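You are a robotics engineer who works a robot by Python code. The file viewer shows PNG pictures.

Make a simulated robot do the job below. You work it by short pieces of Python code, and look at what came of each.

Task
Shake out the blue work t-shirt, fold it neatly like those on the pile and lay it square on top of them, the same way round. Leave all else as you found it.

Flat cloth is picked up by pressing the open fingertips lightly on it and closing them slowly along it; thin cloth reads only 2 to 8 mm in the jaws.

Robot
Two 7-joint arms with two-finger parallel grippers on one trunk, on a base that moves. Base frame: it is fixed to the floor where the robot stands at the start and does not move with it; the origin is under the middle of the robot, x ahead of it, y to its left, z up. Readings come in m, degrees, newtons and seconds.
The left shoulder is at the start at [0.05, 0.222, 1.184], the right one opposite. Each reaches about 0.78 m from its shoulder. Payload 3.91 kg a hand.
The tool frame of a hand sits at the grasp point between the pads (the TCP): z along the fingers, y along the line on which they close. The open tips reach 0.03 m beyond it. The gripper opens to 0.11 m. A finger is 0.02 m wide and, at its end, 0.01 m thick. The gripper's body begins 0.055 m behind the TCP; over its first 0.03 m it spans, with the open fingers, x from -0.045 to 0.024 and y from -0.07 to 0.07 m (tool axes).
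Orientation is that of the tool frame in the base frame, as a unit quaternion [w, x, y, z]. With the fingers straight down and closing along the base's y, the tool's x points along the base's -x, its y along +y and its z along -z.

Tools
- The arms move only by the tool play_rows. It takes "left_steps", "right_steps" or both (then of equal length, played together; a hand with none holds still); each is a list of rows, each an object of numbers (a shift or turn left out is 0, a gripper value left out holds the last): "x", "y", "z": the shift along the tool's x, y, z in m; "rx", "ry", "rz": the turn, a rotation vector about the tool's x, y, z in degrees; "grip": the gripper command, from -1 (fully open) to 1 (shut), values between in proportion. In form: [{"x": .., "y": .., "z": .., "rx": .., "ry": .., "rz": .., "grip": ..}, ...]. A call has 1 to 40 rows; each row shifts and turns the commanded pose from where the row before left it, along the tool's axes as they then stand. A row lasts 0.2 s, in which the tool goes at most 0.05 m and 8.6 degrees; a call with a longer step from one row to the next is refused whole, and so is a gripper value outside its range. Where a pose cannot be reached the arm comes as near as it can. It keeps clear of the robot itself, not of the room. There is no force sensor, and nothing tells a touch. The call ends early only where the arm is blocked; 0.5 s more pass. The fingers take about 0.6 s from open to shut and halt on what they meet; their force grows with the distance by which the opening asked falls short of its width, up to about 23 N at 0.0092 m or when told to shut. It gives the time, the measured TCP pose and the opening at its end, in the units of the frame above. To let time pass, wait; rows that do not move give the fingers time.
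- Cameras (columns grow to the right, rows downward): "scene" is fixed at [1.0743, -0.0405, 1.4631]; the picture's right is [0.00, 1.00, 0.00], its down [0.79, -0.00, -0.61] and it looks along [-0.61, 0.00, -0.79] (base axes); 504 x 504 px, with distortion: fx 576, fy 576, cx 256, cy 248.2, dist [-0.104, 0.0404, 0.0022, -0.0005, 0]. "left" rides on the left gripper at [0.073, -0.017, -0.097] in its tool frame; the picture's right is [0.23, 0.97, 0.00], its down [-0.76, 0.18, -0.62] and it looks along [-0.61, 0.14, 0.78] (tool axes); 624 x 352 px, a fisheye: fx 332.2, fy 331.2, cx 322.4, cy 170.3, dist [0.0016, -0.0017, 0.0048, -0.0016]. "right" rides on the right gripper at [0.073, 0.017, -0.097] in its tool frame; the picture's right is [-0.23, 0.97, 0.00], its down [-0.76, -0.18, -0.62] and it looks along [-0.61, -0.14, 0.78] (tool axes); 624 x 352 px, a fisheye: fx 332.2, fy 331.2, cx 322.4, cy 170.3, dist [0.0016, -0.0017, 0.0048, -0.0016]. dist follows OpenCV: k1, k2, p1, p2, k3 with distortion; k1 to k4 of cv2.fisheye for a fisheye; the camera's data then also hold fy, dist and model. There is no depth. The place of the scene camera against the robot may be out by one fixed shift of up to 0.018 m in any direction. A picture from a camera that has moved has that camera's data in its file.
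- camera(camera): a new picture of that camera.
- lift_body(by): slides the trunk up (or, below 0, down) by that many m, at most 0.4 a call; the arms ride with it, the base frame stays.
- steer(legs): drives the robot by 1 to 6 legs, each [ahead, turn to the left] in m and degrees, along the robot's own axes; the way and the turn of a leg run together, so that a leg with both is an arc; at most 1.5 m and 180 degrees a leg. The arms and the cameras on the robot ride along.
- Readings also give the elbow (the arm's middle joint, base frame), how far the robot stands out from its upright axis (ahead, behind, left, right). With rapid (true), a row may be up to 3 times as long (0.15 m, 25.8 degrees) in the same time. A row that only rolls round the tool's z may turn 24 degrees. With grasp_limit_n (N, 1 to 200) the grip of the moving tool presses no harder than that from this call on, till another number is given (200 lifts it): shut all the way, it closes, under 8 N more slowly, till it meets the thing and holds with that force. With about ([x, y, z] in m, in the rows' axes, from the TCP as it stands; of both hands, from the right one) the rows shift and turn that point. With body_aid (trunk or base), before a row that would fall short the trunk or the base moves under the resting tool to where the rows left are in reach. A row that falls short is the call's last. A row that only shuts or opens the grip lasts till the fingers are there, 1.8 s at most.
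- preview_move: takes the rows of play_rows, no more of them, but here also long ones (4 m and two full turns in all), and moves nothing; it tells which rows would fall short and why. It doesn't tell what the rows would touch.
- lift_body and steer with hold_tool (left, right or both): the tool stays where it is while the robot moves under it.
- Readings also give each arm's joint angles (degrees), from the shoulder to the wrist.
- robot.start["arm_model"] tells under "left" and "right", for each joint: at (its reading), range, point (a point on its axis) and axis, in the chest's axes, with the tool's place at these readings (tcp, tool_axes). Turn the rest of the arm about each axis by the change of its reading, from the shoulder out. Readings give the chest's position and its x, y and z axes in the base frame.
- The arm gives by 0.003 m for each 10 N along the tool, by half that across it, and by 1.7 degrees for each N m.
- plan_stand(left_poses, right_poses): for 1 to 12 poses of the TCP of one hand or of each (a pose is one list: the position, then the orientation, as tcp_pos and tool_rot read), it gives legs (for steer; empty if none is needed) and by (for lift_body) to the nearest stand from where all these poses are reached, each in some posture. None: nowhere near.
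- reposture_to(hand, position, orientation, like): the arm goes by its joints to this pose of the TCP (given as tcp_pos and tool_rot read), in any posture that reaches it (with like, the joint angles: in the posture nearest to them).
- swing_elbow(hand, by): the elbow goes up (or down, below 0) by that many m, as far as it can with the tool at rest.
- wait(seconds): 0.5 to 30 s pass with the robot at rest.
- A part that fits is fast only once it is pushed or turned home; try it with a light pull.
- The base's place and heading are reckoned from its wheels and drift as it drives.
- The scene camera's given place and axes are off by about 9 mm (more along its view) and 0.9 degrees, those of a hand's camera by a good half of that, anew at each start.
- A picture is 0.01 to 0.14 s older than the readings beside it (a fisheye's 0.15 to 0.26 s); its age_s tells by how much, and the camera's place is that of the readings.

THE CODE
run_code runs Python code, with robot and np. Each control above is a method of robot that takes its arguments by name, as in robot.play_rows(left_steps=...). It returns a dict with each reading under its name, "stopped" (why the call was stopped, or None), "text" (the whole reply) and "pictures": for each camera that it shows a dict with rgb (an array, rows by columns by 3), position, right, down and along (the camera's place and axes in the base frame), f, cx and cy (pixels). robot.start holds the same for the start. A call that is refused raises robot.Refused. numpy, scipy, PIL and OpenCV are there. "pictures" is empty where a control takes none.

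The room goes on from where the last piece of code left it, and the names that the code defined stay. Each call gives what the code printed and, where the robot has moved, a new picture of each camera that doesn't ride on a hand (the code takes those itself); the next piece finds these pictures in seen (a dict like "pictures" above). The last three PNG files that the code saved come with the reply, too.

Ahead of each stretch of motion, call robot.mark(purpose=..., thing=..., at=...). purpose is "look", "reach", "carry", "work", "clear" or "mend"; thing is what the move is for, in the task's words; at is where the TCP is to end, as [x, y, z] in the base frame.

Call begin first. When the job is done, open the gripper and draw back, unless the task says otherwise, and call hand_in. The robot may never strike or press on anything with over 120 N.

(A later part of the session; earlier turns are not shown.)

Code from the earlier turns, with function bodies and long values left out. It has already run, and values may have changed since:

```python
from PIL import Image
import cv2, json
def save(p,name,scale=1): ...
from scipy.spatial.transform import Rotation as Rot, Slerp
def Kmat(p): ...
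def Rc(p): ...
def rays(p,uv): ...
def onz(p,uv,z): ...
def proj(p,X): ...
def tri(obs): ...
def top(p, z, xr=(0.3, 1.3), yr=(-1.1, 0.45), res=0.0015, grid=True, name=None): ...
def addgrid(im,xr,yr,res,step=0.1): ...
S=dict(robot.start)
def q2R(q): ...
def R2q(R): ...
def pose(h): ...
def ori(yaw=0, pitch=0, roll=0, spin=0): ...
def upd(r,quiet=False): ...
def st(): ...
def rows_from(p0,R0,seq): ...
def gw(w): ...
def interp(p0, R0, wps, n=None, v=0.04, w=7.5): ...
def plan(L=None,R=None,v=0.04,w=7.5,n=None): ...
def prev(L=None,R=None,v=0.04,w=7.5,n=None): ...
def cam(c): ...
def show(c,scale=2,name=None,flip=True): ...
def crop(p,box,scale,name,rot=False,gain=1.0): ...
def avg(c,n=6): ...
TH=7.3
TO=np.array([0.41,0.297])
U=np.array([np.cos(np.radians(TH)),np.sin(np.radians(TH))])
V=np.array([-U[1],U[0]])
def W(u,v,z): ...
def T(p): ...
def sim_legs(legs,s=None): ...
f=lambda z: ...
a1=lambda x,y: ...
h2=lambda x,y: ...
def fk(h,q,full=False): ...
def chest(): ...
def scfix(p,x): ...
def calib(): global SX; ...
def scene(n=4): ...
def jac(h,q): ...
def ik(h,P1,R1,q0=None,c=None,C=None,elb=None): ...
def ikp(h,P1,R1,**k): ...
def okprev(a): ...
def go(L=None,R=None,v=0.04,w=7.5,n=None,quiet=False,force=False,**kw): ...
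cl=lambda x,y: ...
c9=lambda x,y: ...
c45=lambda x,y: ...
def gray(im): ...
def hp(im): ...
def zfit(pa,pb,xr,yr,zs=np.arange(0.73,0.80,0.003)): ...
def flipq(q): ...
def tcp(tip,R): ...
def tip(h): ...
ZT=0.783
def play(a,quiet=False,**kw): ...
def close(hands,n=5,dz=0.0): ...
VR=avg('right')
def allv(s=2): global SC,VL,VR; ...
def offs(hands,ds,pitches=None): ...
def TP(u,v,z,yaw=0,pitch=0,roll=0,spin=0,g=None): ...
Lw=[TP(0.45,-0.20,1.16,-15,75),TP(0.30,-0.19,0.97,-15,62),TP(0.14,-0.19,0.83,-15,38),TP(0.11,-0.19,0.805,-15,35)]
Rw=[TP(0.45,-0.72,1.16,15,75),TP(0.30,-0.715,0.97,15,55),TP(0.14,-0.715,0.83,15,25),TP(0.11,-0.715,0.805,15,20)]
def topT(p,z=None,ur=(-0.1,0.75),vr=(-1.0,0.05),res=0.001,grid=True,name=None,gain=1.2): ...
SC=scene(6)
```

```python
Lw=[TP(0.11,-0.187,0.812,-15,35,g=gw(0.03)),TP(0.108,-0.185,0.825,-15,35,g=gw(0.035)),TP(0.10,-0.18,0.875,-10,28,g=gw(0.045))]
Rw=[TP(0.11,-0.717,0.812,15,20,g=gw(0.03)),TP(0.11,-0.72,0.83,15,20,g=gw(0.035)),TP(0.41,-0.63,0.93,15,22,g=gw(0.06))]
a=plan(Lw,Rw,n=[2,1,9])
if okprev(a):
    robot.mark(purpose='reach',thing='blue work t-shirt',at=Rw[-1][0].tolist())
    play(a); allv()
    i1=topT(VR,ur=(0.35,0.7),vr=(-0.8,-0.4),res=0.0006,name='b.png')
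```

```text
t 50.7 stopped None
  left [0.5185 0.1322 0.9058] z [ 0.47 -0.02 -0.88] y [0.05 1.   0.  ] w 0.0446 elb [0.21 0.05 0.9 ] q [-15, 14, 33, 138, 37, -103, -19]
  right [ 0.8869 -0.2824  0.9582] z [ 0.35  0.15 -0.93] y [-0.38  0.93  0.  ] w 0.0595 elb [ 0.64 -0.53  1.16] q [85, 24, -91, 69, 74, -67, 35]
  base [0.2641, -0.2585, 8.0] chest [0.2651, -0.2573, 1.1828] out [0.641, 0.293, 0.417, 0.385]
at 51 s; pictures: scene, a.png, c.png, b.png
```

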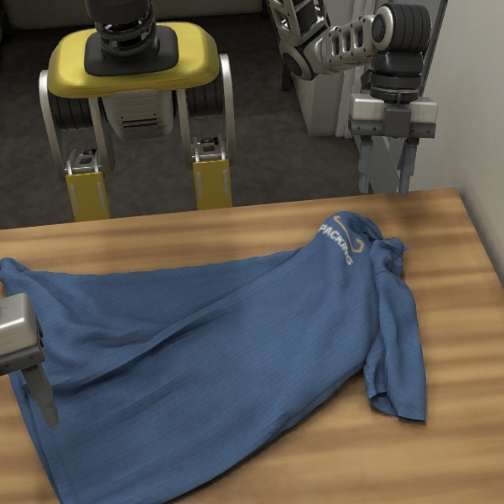

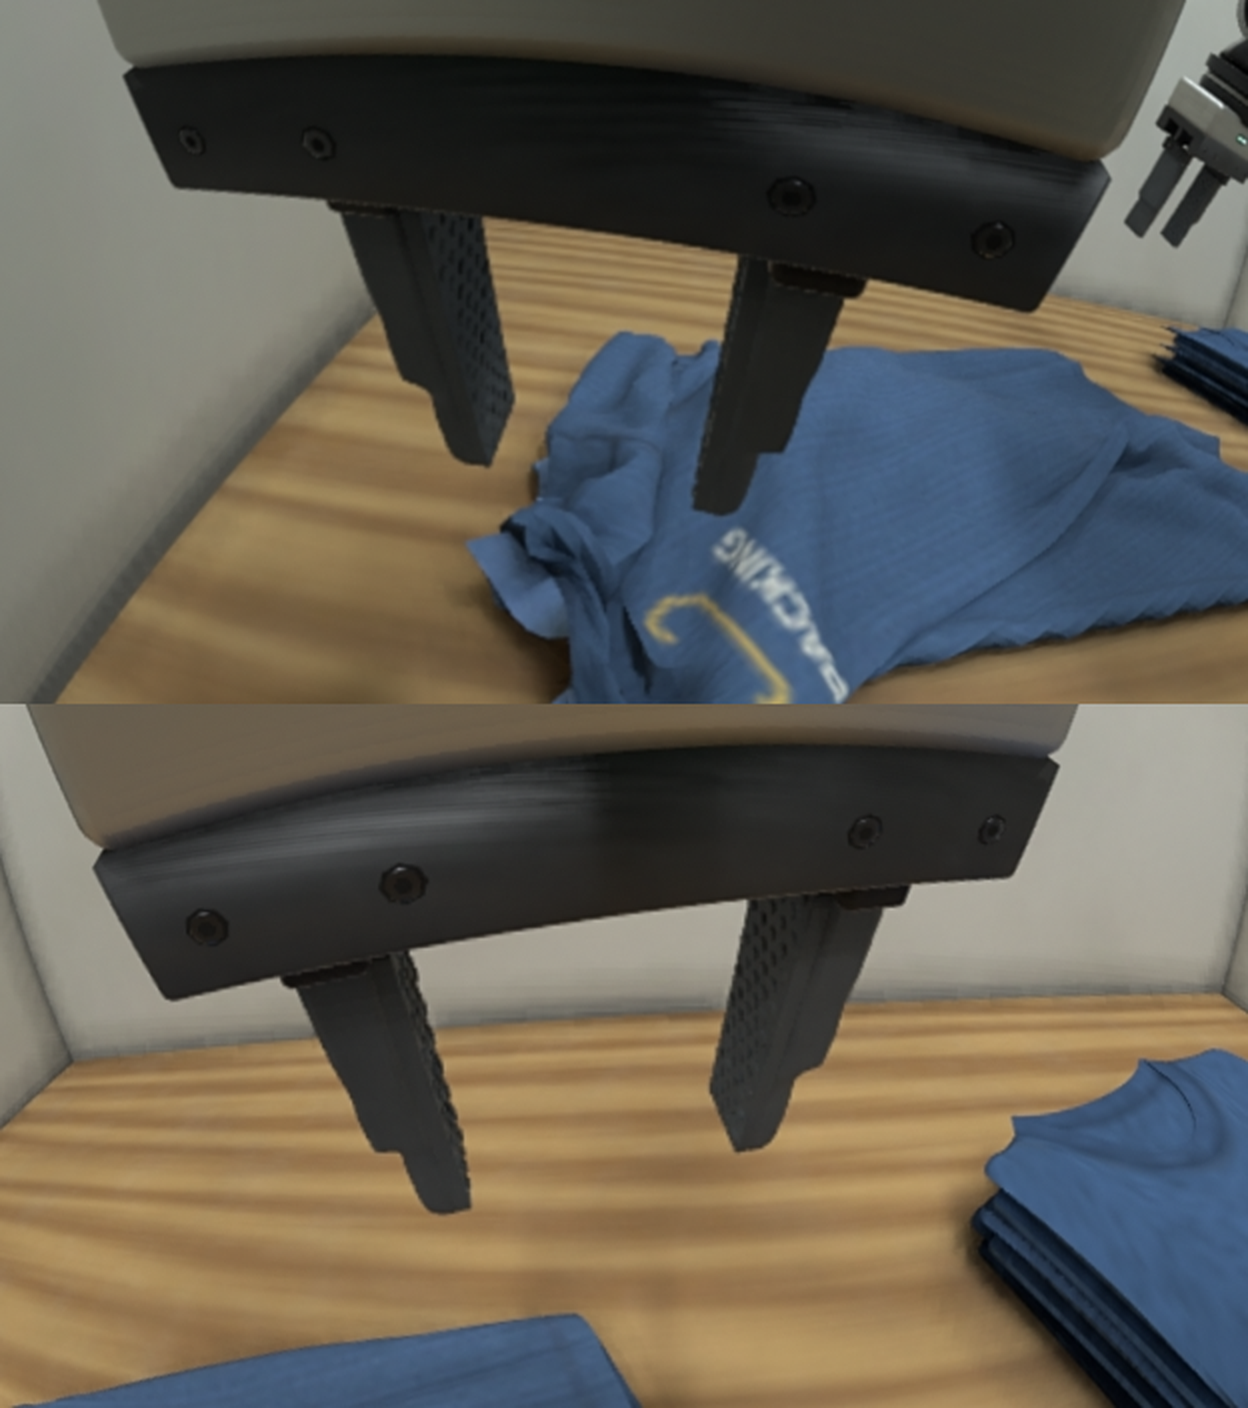

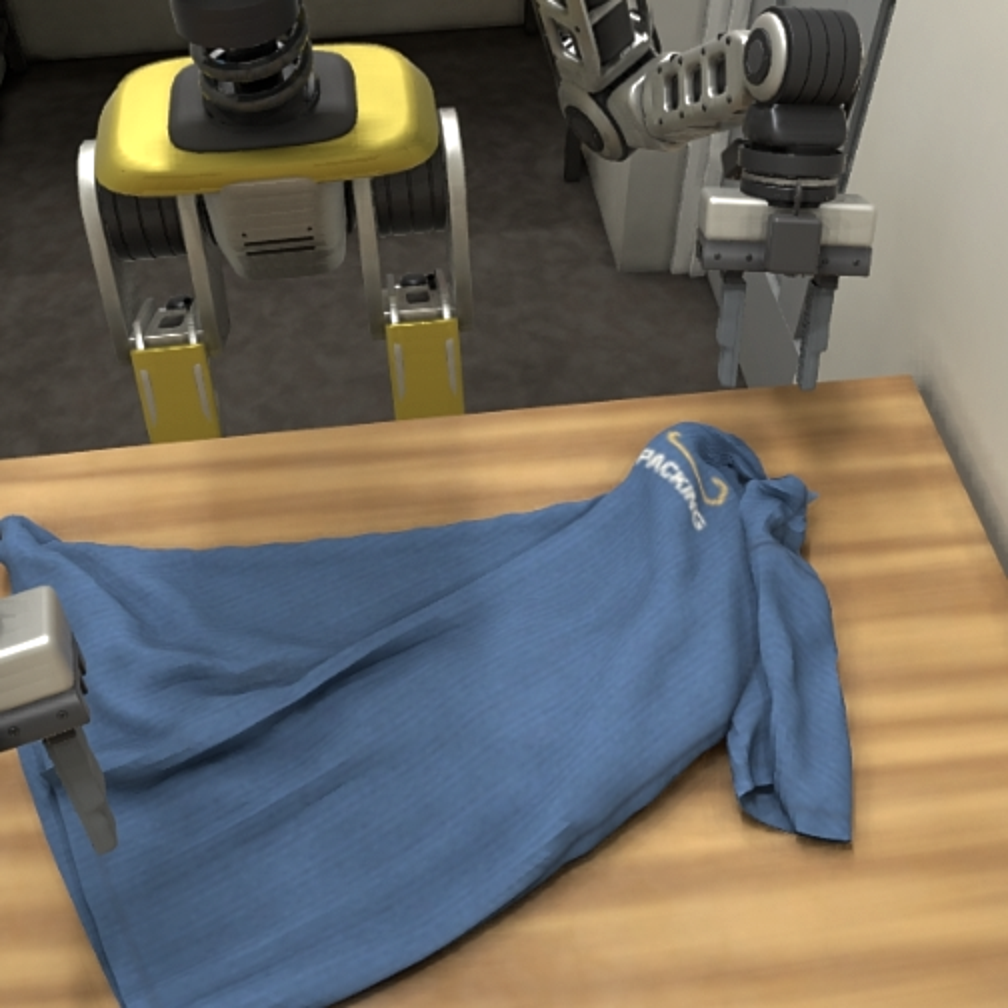

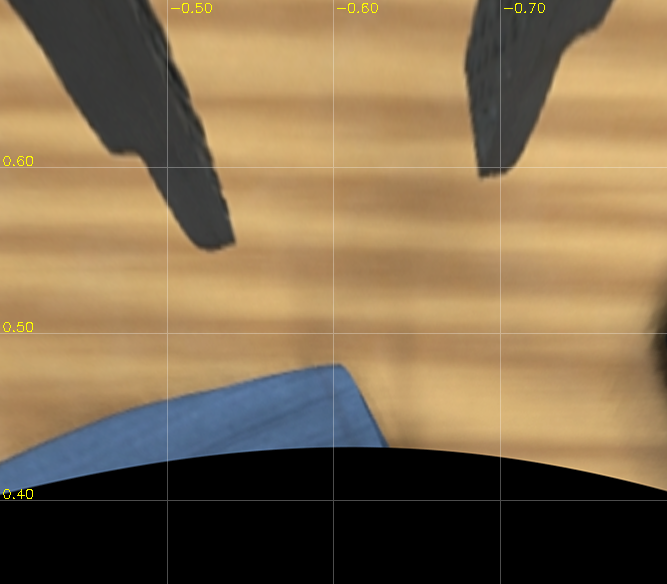

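```python
VL=avg('left',8); VR=avg('right',8); SC=scene(8)
def enh(p,box,scale,name,rot=False,lo=0.5,hi=1.35,ticks=True):
    a=p['rgb'][box[1]:box[3],box[0]:box[2]].astype(np.float32)
    blue=a[...,2]>a[...,0]*1.35
    m=np.median(a[blue].mean(1)) if blue.any() else a.mean()
    g=a.mean(2,keepdims=True)
    o=a/np.maximum(g,1)*np.clip((g/m-lo)/(hi-lo),0,1.2)*170
    im=cv2.resize(np.clip(o,0,255).astype(np.uint8),None,fx=scale,fy=scale,interpolation=cv2.INTER_CUBIC)
    if rot: im=np.ascontiguousarray(im[::-1,::-1])
    if ticks:
        stp=10 if scale>=5 else 20
        for x in range((box[0]//stp+1)*stp,box[2],stp):
            c=int((x-box[0]+.5)*scale); c=im.shape[1]-c if rot else c
            cv2.line(im,(c,0),(c,8),(255,0,0),1); cv2.putText(im,str(x),(c-12,20),0,0.4,(255,0,0),1)
        for y in range((box[1]//stp+1)*stp,box[3],stp):
            c=int((y-box[1]+.5)*scale); c=im.shape[0]-c if rot else c
            cv2.line(im,(0,c),(8,c),(255,0,0),1); cv2.putText(im,str(y),(10,c+4),0,0.4,(255,0,0),1)
    Image.fromarray(im).save(name)
enh(VL,(260,10,400,195),6,'a.png',rot=True)
enh(VR,(290,0,480,60),6,'b.png',rot=True)
enh(SC,(320,205,440,345),8,'c.png')
```

```text
at 51 s; pictures: a.png, b.png, c.png
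```

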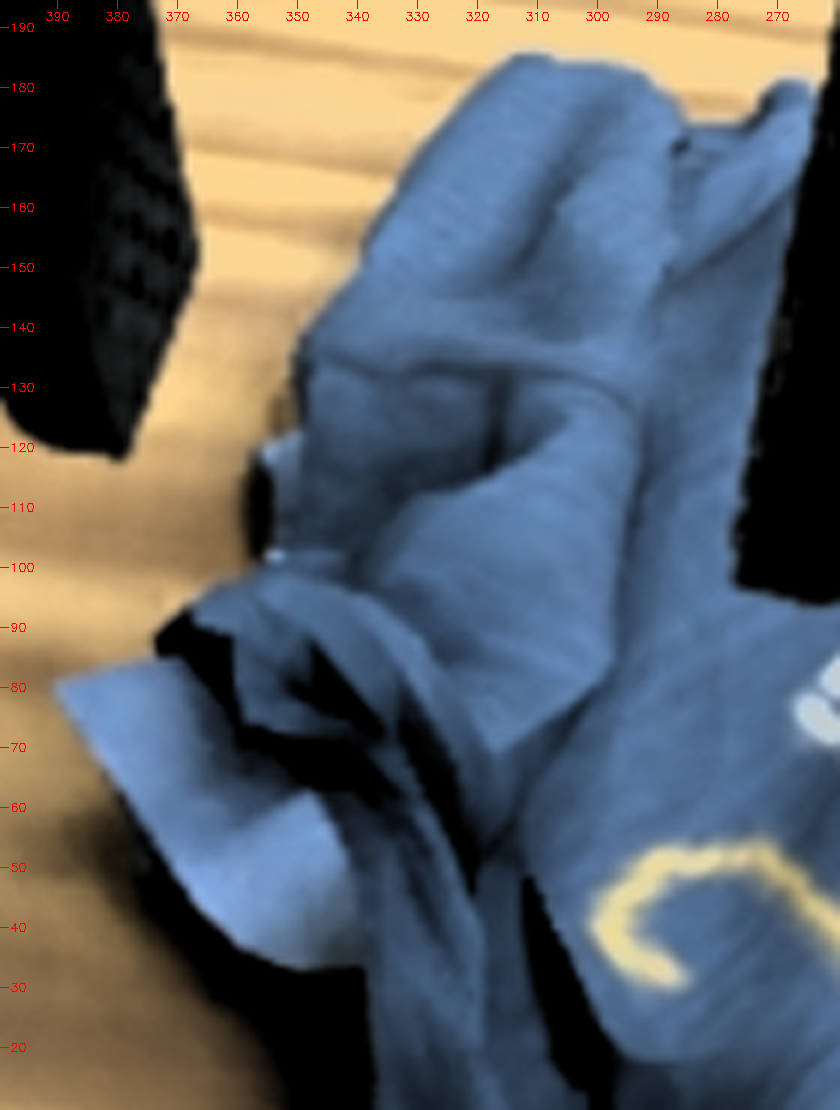

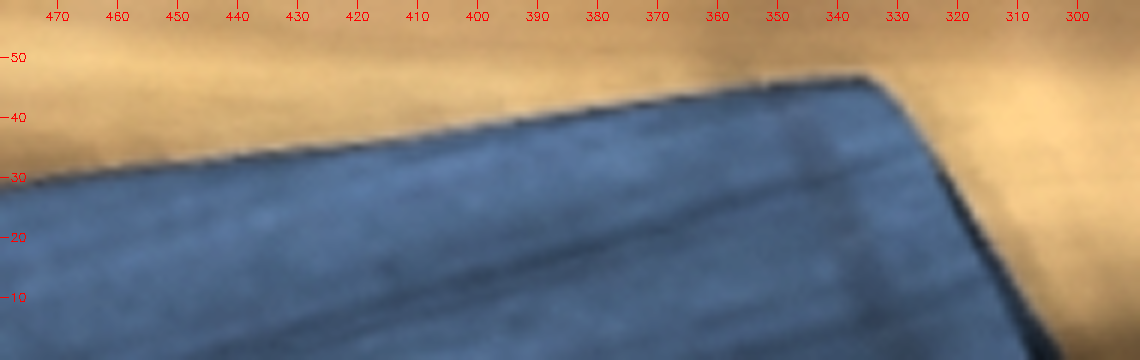

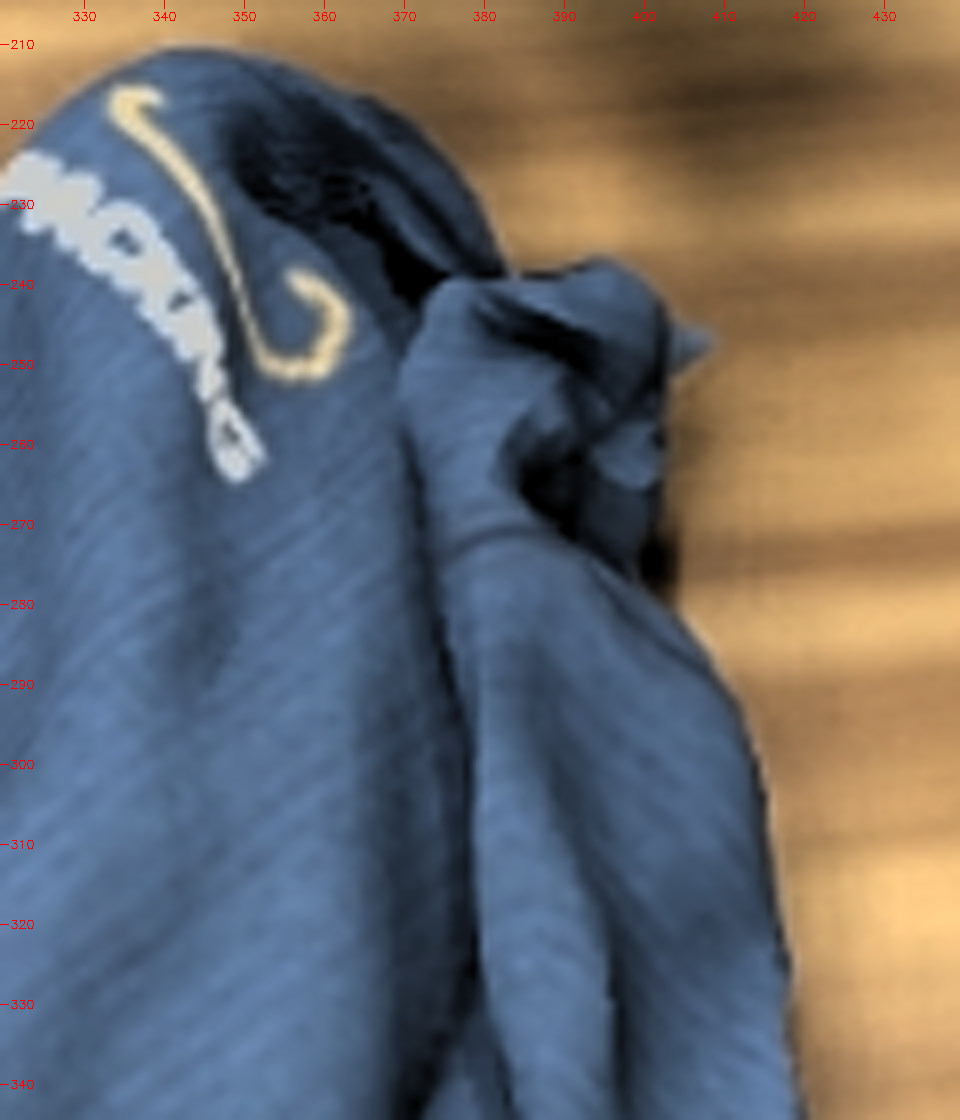

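```python
def triT(obs,nm=''):
    X,e=tri(obs); print(nm,T(X).round(4),e); return T(X)
triT([(SC,(389,273)),(VL,(316,133))],'T')
triT([(SC,(374,275)),(VL,(294,127))],'seam R')
triT([(SC,(408,288)),(VL,(347,136))],'seam L')
triT([(SC,(349,263)),(VL,(263,75))],'G')
triT([(SC,(408.5,247)),(VL,(390,80))],'collar tip')
triT([(SC,(425,421)),(VL,(313,185))],'cuff')
print(T(onz(VR,[(335,47),(327,36),(345,30)],ZT+0.008)).round(3))
```

```text
T [ 0.1981 -0.1902  0.8247] [array([ 1.8, -0.1]), array([-2.8, -1.2])]
seam R [ 0.1971 -0.2093  0.8215] [array([ 2.7, -0. ]), array([-4.3, -1.6])]
seam L [ 0.2176 -0.1655  0.8127] [array([ 2.3, -0.4]), array([-3.4, -1.5])]
G [ 0.1596 -0.2337  0.8017] [array([2.5, 0.3]), array([-4.6, -1.4])]
collar tip [ 0.1445 -0.1428  0.8074] [array([ 2.1, -0.5]), array([-4.1, -1.9])]
cuff [ 0.3963 -0.1935  0.7924] [array([-0.6,  0. ]), array([0.4, 0.2])]
[[ 0.48  -0.605  0.791]
 [ 0.467 -0.613  0.791]
 [ 0.461 -0.598  0.791]]
at 51 s; pictures: none, as the robot has not moved
```

```python
CMD={}
def base_pose(h): return CMD.get(h) or pose(h)
def plan(L=None,R=None,v=0.04,w=7.5,n=None):
    W_={'left':L,'right':R}; W_={h:x for h,x in W_.items() if x}
    if n is None:
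        ns=[interp(*base_pose(h),x,v=v,w=w)[1] for h,x in W_.items()]
        n=np.max(np.array(ns),0)
    return {h+'_steps':rows_from(*base_pose(h),interp(*base_pose(h),x,n=n)[0]) for h,x in W_.items()}
def endpose(h,rows):
    p,R=base_pose(h)
    for r in rows:
        p=p+R.apply([r['x'],r['y'],r['z']]); R=R*Rot.from_rotvec(np.radians([r['rx'],r['ry'],r['rz']]))
    return p,R
def go(L=None,R=None,v=0.04,w=7.5,n=None,quiet=False,force=False,contact=False,**kw):
    a=plan(L,R,v,w,n)
    if not force and not okprev(a): raise RuntimeError('not in reach')
    ends={k[:-6]:endpose(k[:-6],x) for k,x in a.items()}
    r=play(a,True,**kw)
    for h,e in ends.items():
        err=tip(h)-(e[0]+0.03*e[1].as_matrix()[:,2])
        if not quiet: print(h,'tip',T(tip(h)).round(4),'err',(err*1000).round(1),'rot',np.degrees((e[1].inv()*pose(h)[1]).as_rotvec()).round(1),'w',S[h+'_width'],'elb',T(np.array(S[h+'_elbow'])).round(2),'q',np.round(S[h+'_joint angles']).astype(int).tolist())
        if contact: CMD[h]=e
        else: CMD.pop(h,None)
    return r
def close(hands,n=5,dz=0.0):
    a={}
    for h in hands:
        g0=gw(S[h+'_width']); p,R=base_pose(h)
        seq=[(p+[0,0,dz*(i+1)/n],R,g0+(1-g0)*(i+1)/n) for i in range(n)]
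        a[h+'_steps']=rows_from(p,R,seq)
        if h in CMD: CMD[h]=(p+[0,0,dz],R)
    t=S['time']; r=play(a,True); print('closed',[S[h+'_width'] for h in hands],'in',round(S['time']-t,1)); return r
Lw=[TP(0.19,-0.189,0.865,-5,28,g=gw(0.036)),TP(0.203,-0.189,0.806,-5,28)]
Rw=[TP(0.458,-0.600,0.83,22,34,g=gw(0.06)),TP(0.461,-0.598,0.784,22,34)]
robot.mark(purpose='reach',thing='blue work t-shirt',at=Lw[-1][0].tolist())
go(Lw,Rw,v=0.03,contact=True); allv()
```

```text
left tip [ 0.2014 -0.1873  0.8033] err [-1.8  1.5 -2.7] rot [-0.   0.1 -0.1] w 0.0356 elb [-0.17 -0.22  0.9 ] q [-4, 16, 15, 115, 24, -87, -11]
right tip [ 0.4635 -0.5962  0.7873] err [2.3 2.1 3.3] rot [ 0.1 -0.4  0. ] w 0.0596 elb [ 0.12 -0.78  1.07] q [68, 9, -92, 40, 69, -37, 18]
at 53 s; pictures: scene, a.png, c.png
```

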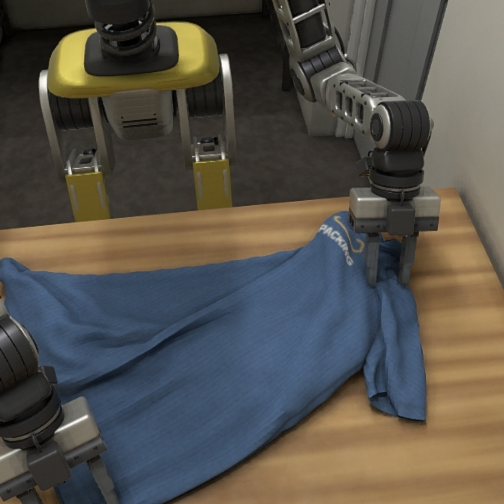

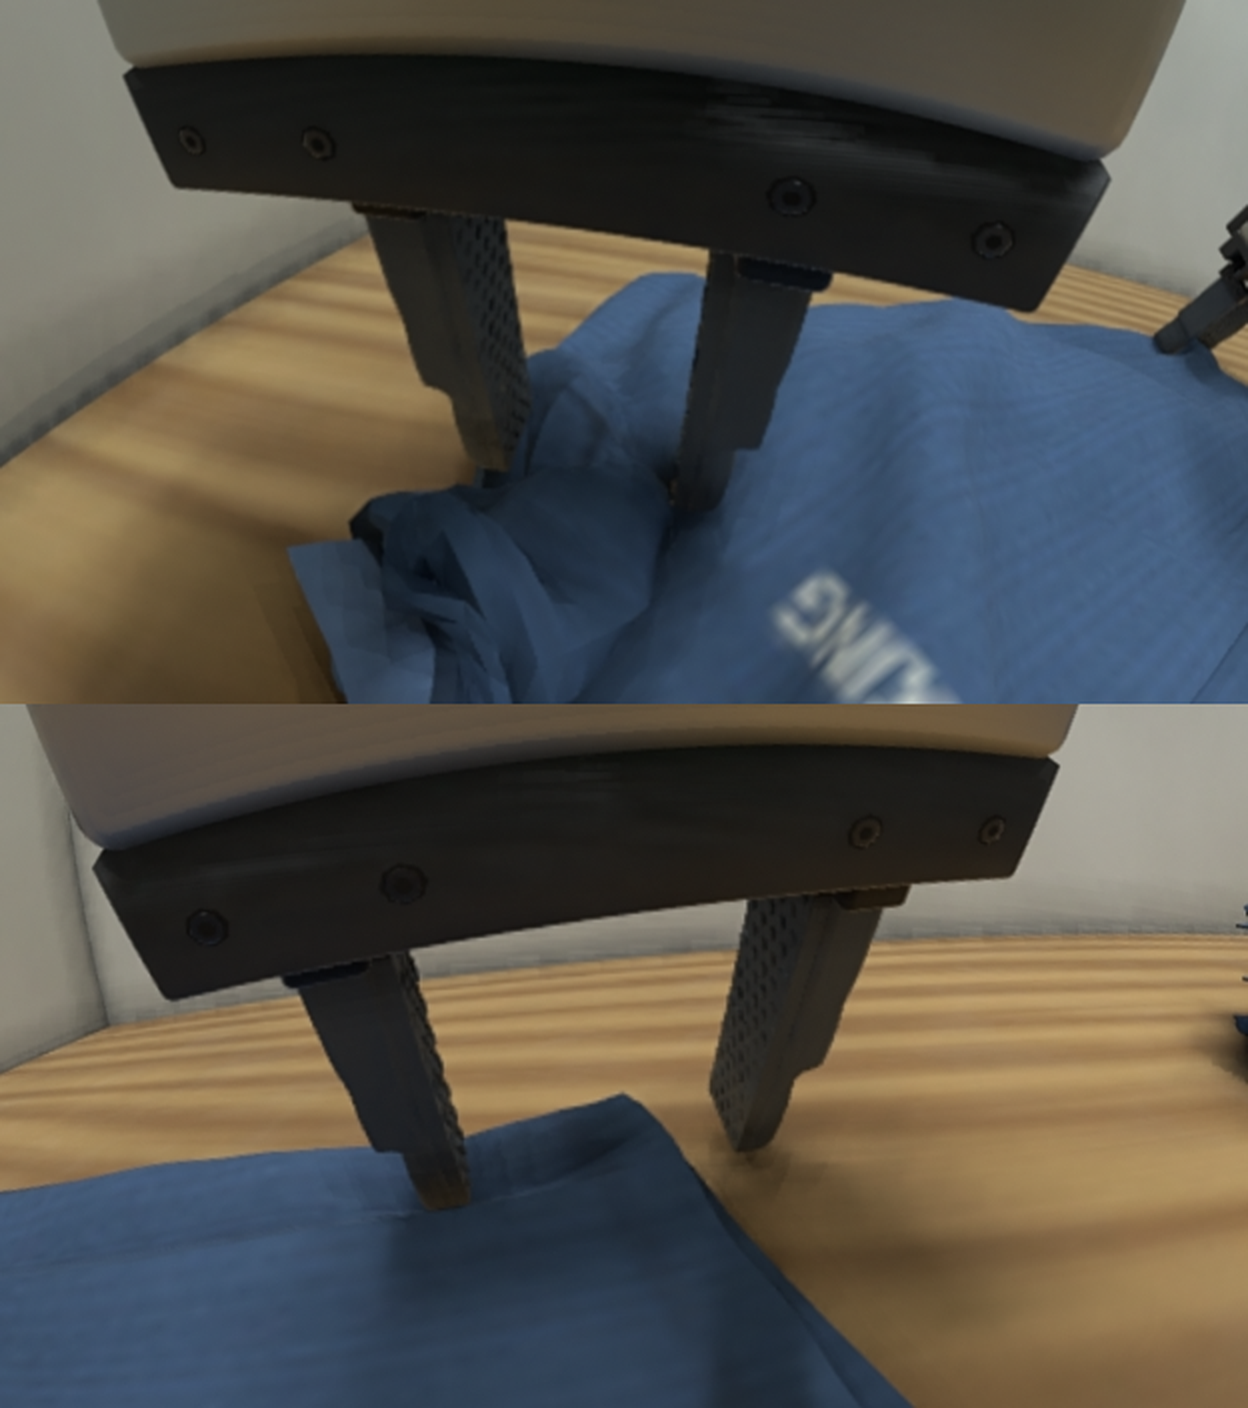

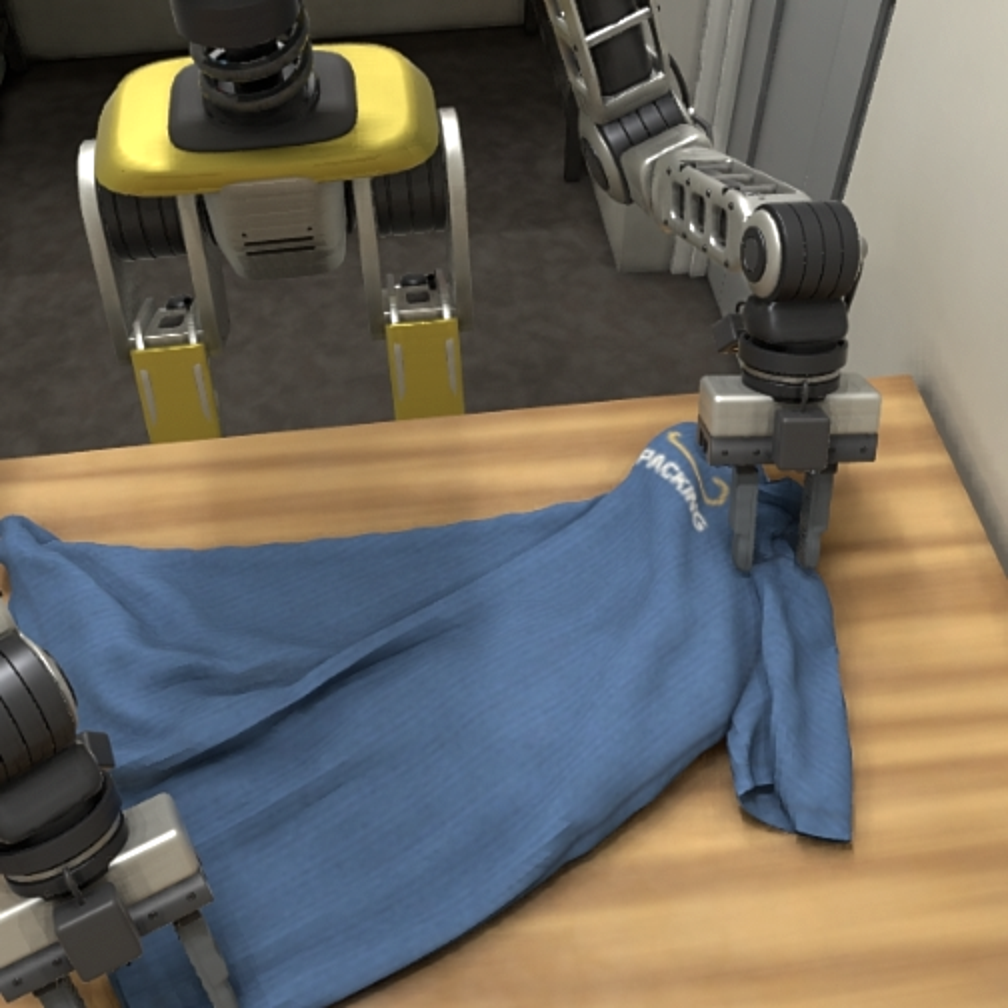

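```python
def close(hands,n=5,dz=0.0):
    a={}
    for j,h in enumerate(hands):
        d=dz[j] if np.ndim(dz) else dz
        g0=gw(S[h+'_width']); p,R=base_pose(h)
        seq=[(p+[0,0,d*(i+1)/n],R,g0+(1-g0)*(i+1)/n) for i in range(n)]
        a[h+'_steps']=rows_from(p,R,seq)
        if h in CMD: CMD[h]=(p+[0,0,d],R)
    t=S['time']; r=play(a,True); print('closed',[S[h+'_width'] for h in hands],'in',round(S['time']-t,1)); return r
Lw=[TP(0.21,-0.187,0.88,-5,35,g=1),TP(0.30,-0.17,1.15,-10,72)]
Rw=[TP(0.44,-0.61,0.87,20,38,g=1),TP(0.33,-0.70,1.15,15,68)]
robot.mark(purpose='work',thing='blue work t-shirt',at=Lw[-1][0].tolist())
close(['left','right'],n=4,dz=[0.003,-0.001])
go(Lw,Rw); allv()
```

```text
closed [0.0031, 0.0083] in 6.7
left tip [ 0.3    -0.1694  1.1482] err [-0.1  0.6 -1.8] rot [ 0.1  0.1 -0.3] w 0.0031 elb [-0.02 -0.18  0.96] q [29, 24, 25, 123, 44, -89, -10]
right tip [ 0.3312 -0.6991  1.1495] err [ 1.   1.  -0.5] rot [ 0.1 -0.3 -0.2] w 0.0069 elb [-0.   -1.    1.19] q [91, 62, -80, 127, 39, -58, 64]
at 63 s; pictures: scene, a.png, c.png
```

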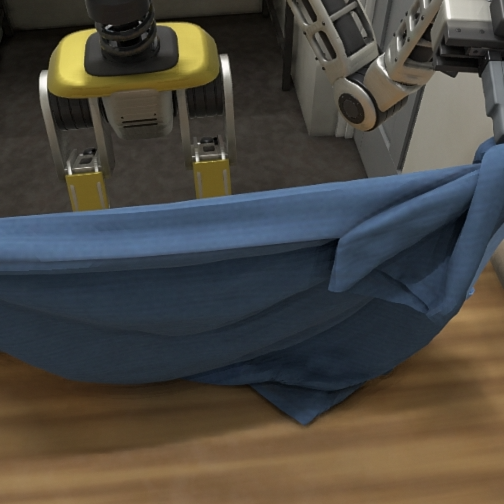

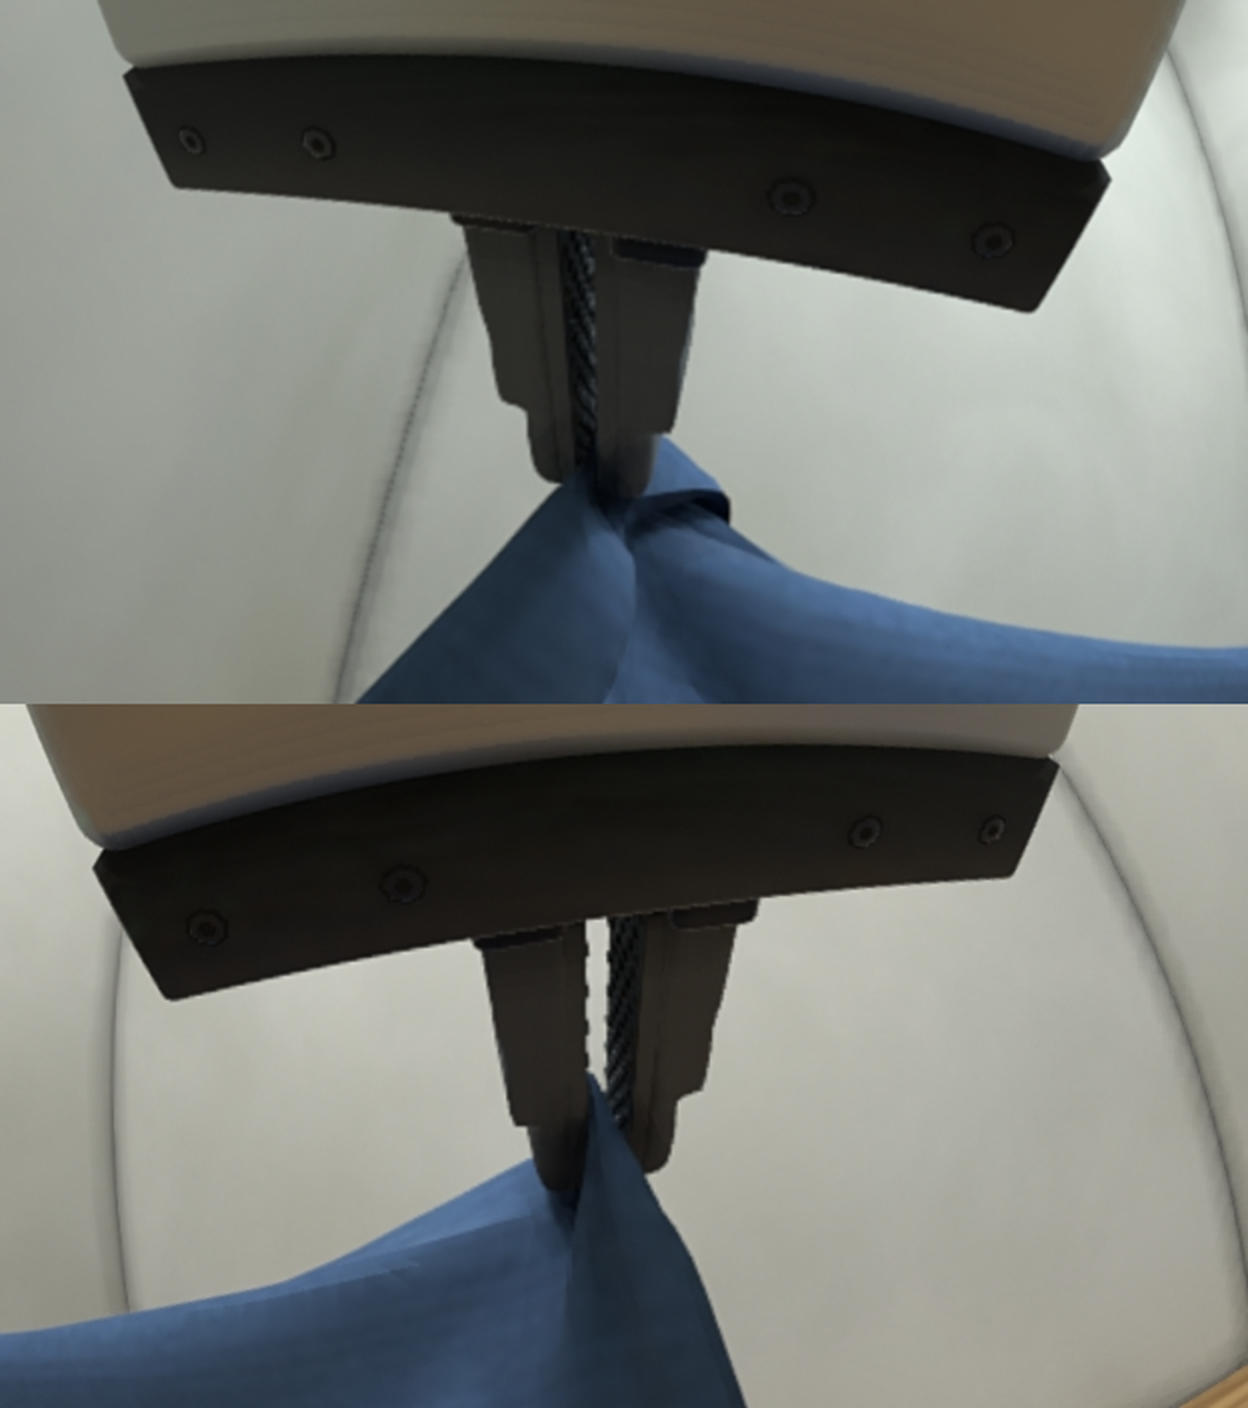

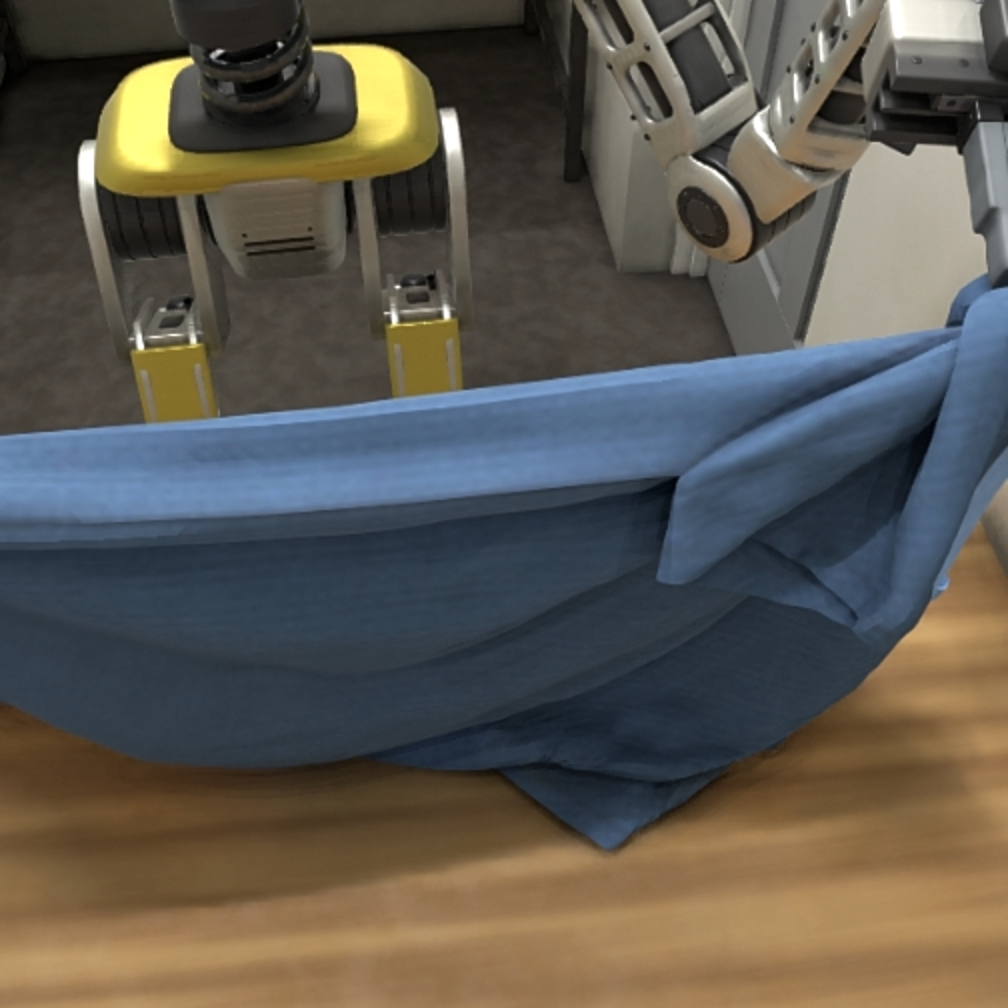

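```python
Lw=[TP(0.36,-0.195,1.42,-10,95)]
Rw=[TP(0.36,-0.72,1.42,10,95)]
robot.mark(purpose='work',thing='blue work t-shirt',at=Lw[-1][0].tolist())
go(Lw,Rw)
ds=[(0.03,0,0.09),(0.03,0,0.09),(0,0,0),(0,0,0),(0.03,0,0.09),(0.03,0,0.09),(0,0,0),(0,0,0)]
ps=[10,10,0,0,10,10,0,0]
a=offs(['left','right'],ds,ps)
if okprev(a): play(a,rapid=True)
allv()
```

```text
left tip [ 0.3591 -0.1951  1.4208] err [-0.9 -0.2  0.8] rot [-0.1  0.1  0.4] w 0.0031 elb [ 0.09 -0.18  1.12] q [72, 24, 8, 100, 36, -80, -4]
right tip [ 0.36   -0.72    1.4207] err [ 0.  -0.   0.7] rot [ 0.3  0.1 -0.2] w 0.0069 elb [ 0.03 -0.97  1.25] q [109, 52, -69, 108, 39, -58, 58]
t 67.6 stopped None
  left [0.7609 0.1493 1.4172] z [ 0.99 -0.05  0.09] y [0.05 1.   0.  ] w 0.003 elb [0.53 0.13 1.11] q [72, 24, 8, 100, 36, -80, -4]
  right [ 0.8325 -0.3809  1.4158] z [0.95 0.3  0.08] y [-0.3   0.95  0.  ] w 0.0054 elb [ 0.56 -0.67  1.25] q [109, 53, -70, 108, 39, -57, 59]
  base [0.2641, -0.2585, 8.0] chest [0.2646, -0.2574, 1.1838] out [0.58, 0.293, 0.41, 0.517]
at 68 s; pictures: scene, a.png, c.png
```

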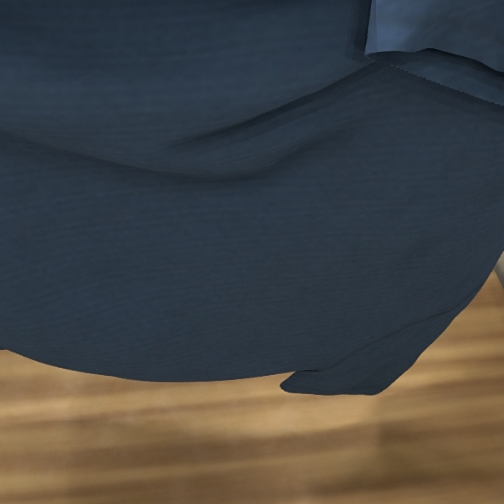

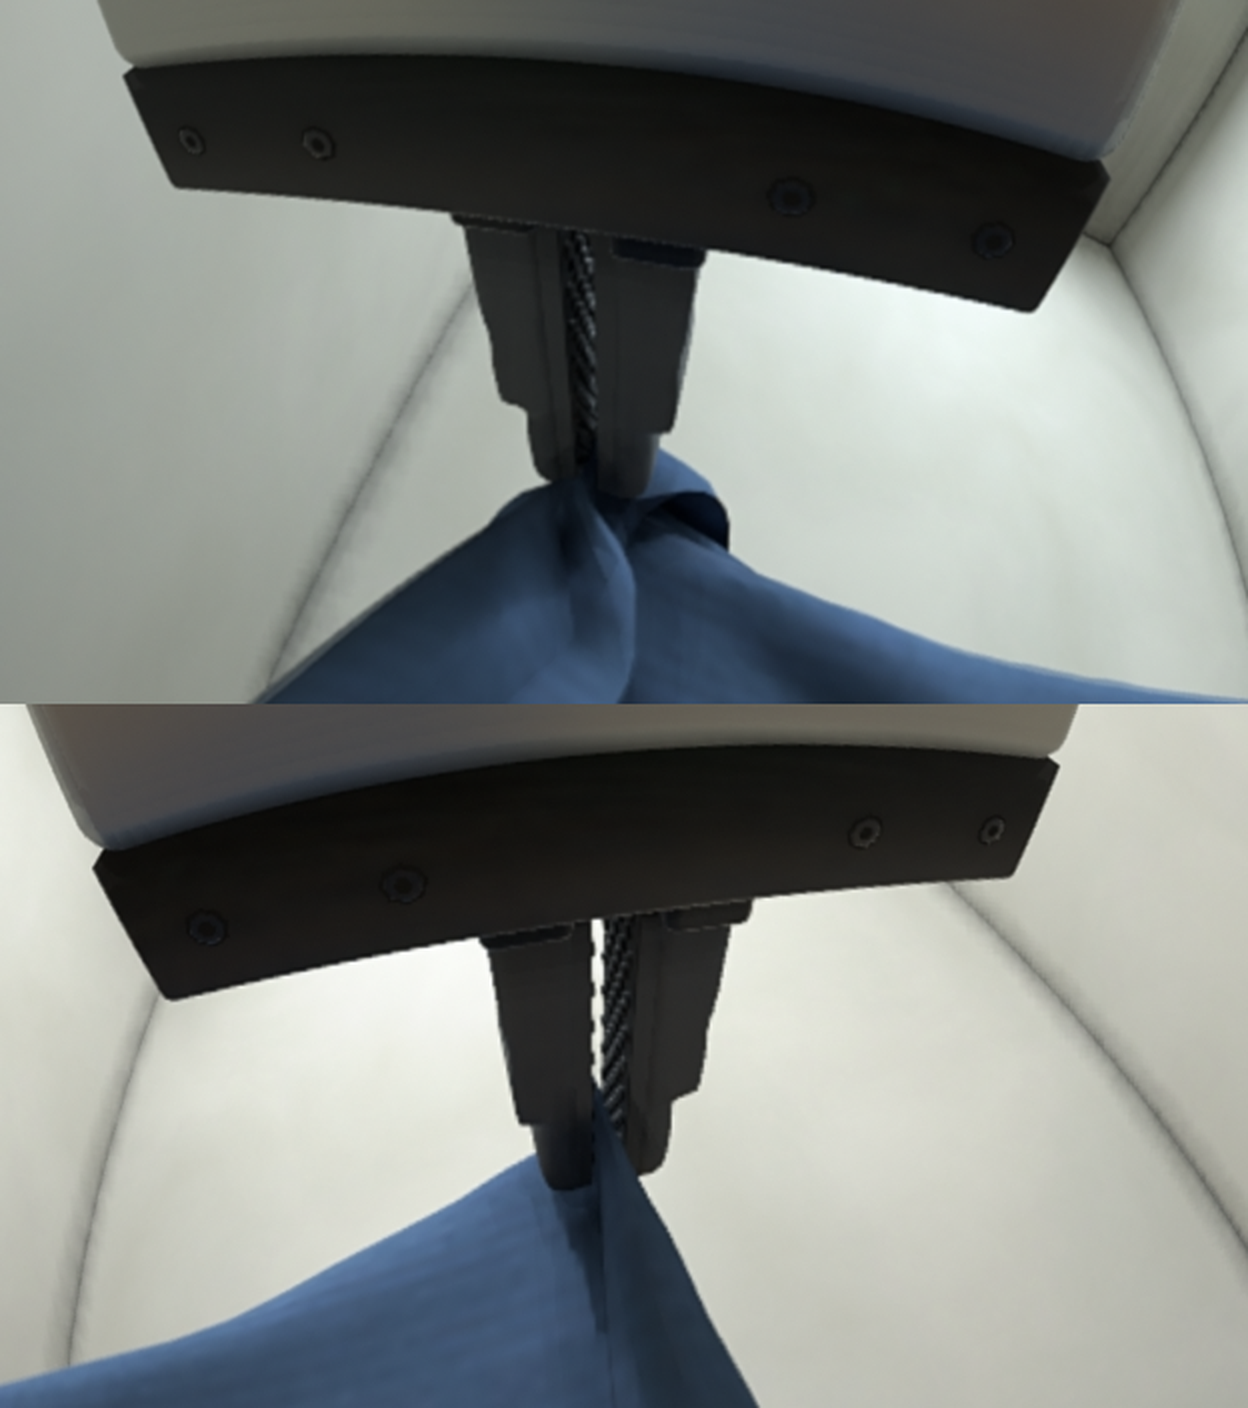

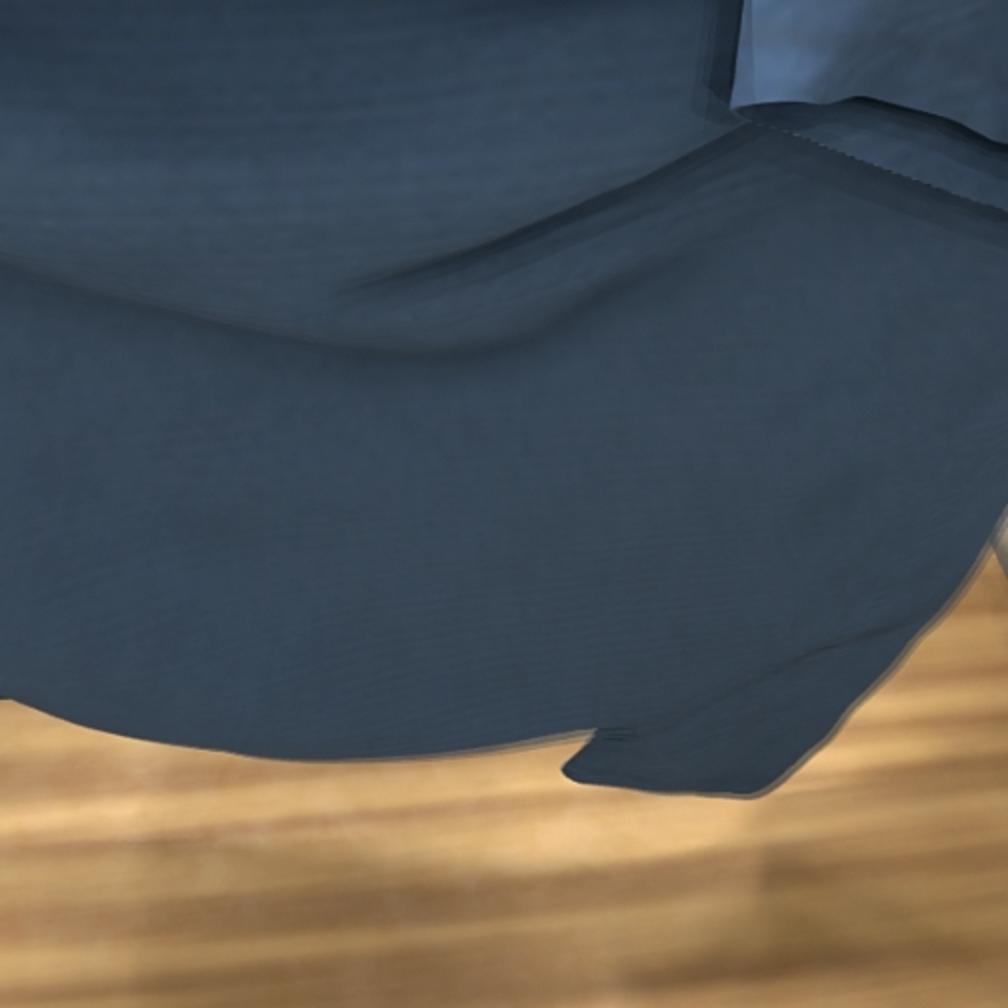

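```python
def onu(p,uv,u):
    d=rays(p,uv); o=np.array(p['position']); t=(u-(o[:2]-TO)@U)/(d[:,:2]@U); return T(o+d*t[:,None])
print(onu(SC,[(380,397),(282,386),(297,366),(160,380),(0,349),(455,314)],0.36).round(3))
Lw=[TP(0.565,-0.195,1.40,-10,95),TP(0.57,-0.195,1.33,-10,92),TP(0.30,-0.195,1.09,-10,68),TP(0.06,-0.195,0.85,-10,32),TP(0.015,-0.195,0.80,-10,25)]
Rw=[TP(0.565,-0.725,1.40,10,95),TP(0.57,-0.725,1.33,10,92),TP(0.30,-0.725,1.09,10,62),TP(0.06,-0.725,0.85,10,15),TP(0.015,-0.725,0.80,10,5)]
prev(Lw,Rw)
```

```text
[[ 0.36  -0.241  0.795]
 [ 0.36  -0.365  0.863]
 [ 0.36  -0.351  0.909]
 [ 0.36  -0.495  0.912]
 [ 0.36  -0.626  1.008]
 [ 0.36  -0.197  0.983]]
28 rows: right hand would fall short: row 21, 22, 23, 24 (row 21: joint 4 at its end (1 is at the shoulder); short by 0.013 m and 2.0 degrees; another posture of the arm reaches the last pose; with body_aid the robot looks for a place from which the rows are in reach)
at 71 s; pictures: scene
```

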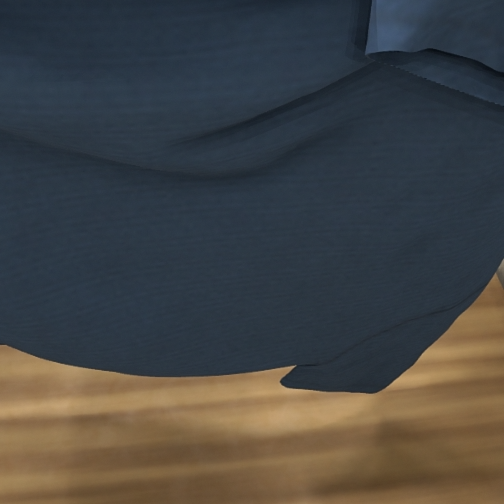

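```python
path=[(0.46,1.43,95,95),(0.565,1.42,95,95),(0.57,1.39,95,95),(0.565,1.30,90,88),(0.53,1.23,84,76),(0.45,1.16,76,62),(0.28,1.03,62,32),(0.06,0.85,32,0),(0.015,0.80,25,-3)]
n=[1,1,1,1,1,1,4,6,2]
Lw=[TP(u,-0.195,z,-10,a) for u,z,a,b in path]; Rw=[TP(u,-0.725,z,10,b) for u,z,a,b in path]
a=plan(Lw,Rw,n=n)
if okprev(a):
    robot.mark(purpose='carry',thing='blue work t-shirt',at=Lw[-1][0].tolist())
    play(a,rapid=True); allv()
    topT(SC,name='b.png',ur=(-0.05,0.6),vr=(-0.85,0.05),res=0.0008)
```

```text
t 75.6 stopped None
  left [0.4331 0.1057 0.8292] z [ 0.42 -0.03 -0.91] y [ 0.05  1.   -0.01] w 0.0032 elb [ 0.09 -0.    0.95] q [-42, 8, 31, 139, 37, -80, -24]
  right [ 0.5168 -0.4189  0.8317] z [-0.05 -0.01 -1.  ] y [-0.3   0.95  0.  ] w 0.0054 elb [ 0.53 -0.7   1.1 ] q [65, 59, -107, 138, 54, -76, 76]
  base [0.2641, -0.2585, 8.0] chest [0.2646, -0.2575, 1.1843] out [0.293, 0.293, 0.402, 0.532]
at 76 s; pictures: scene, a.png, c.png, b.png
```

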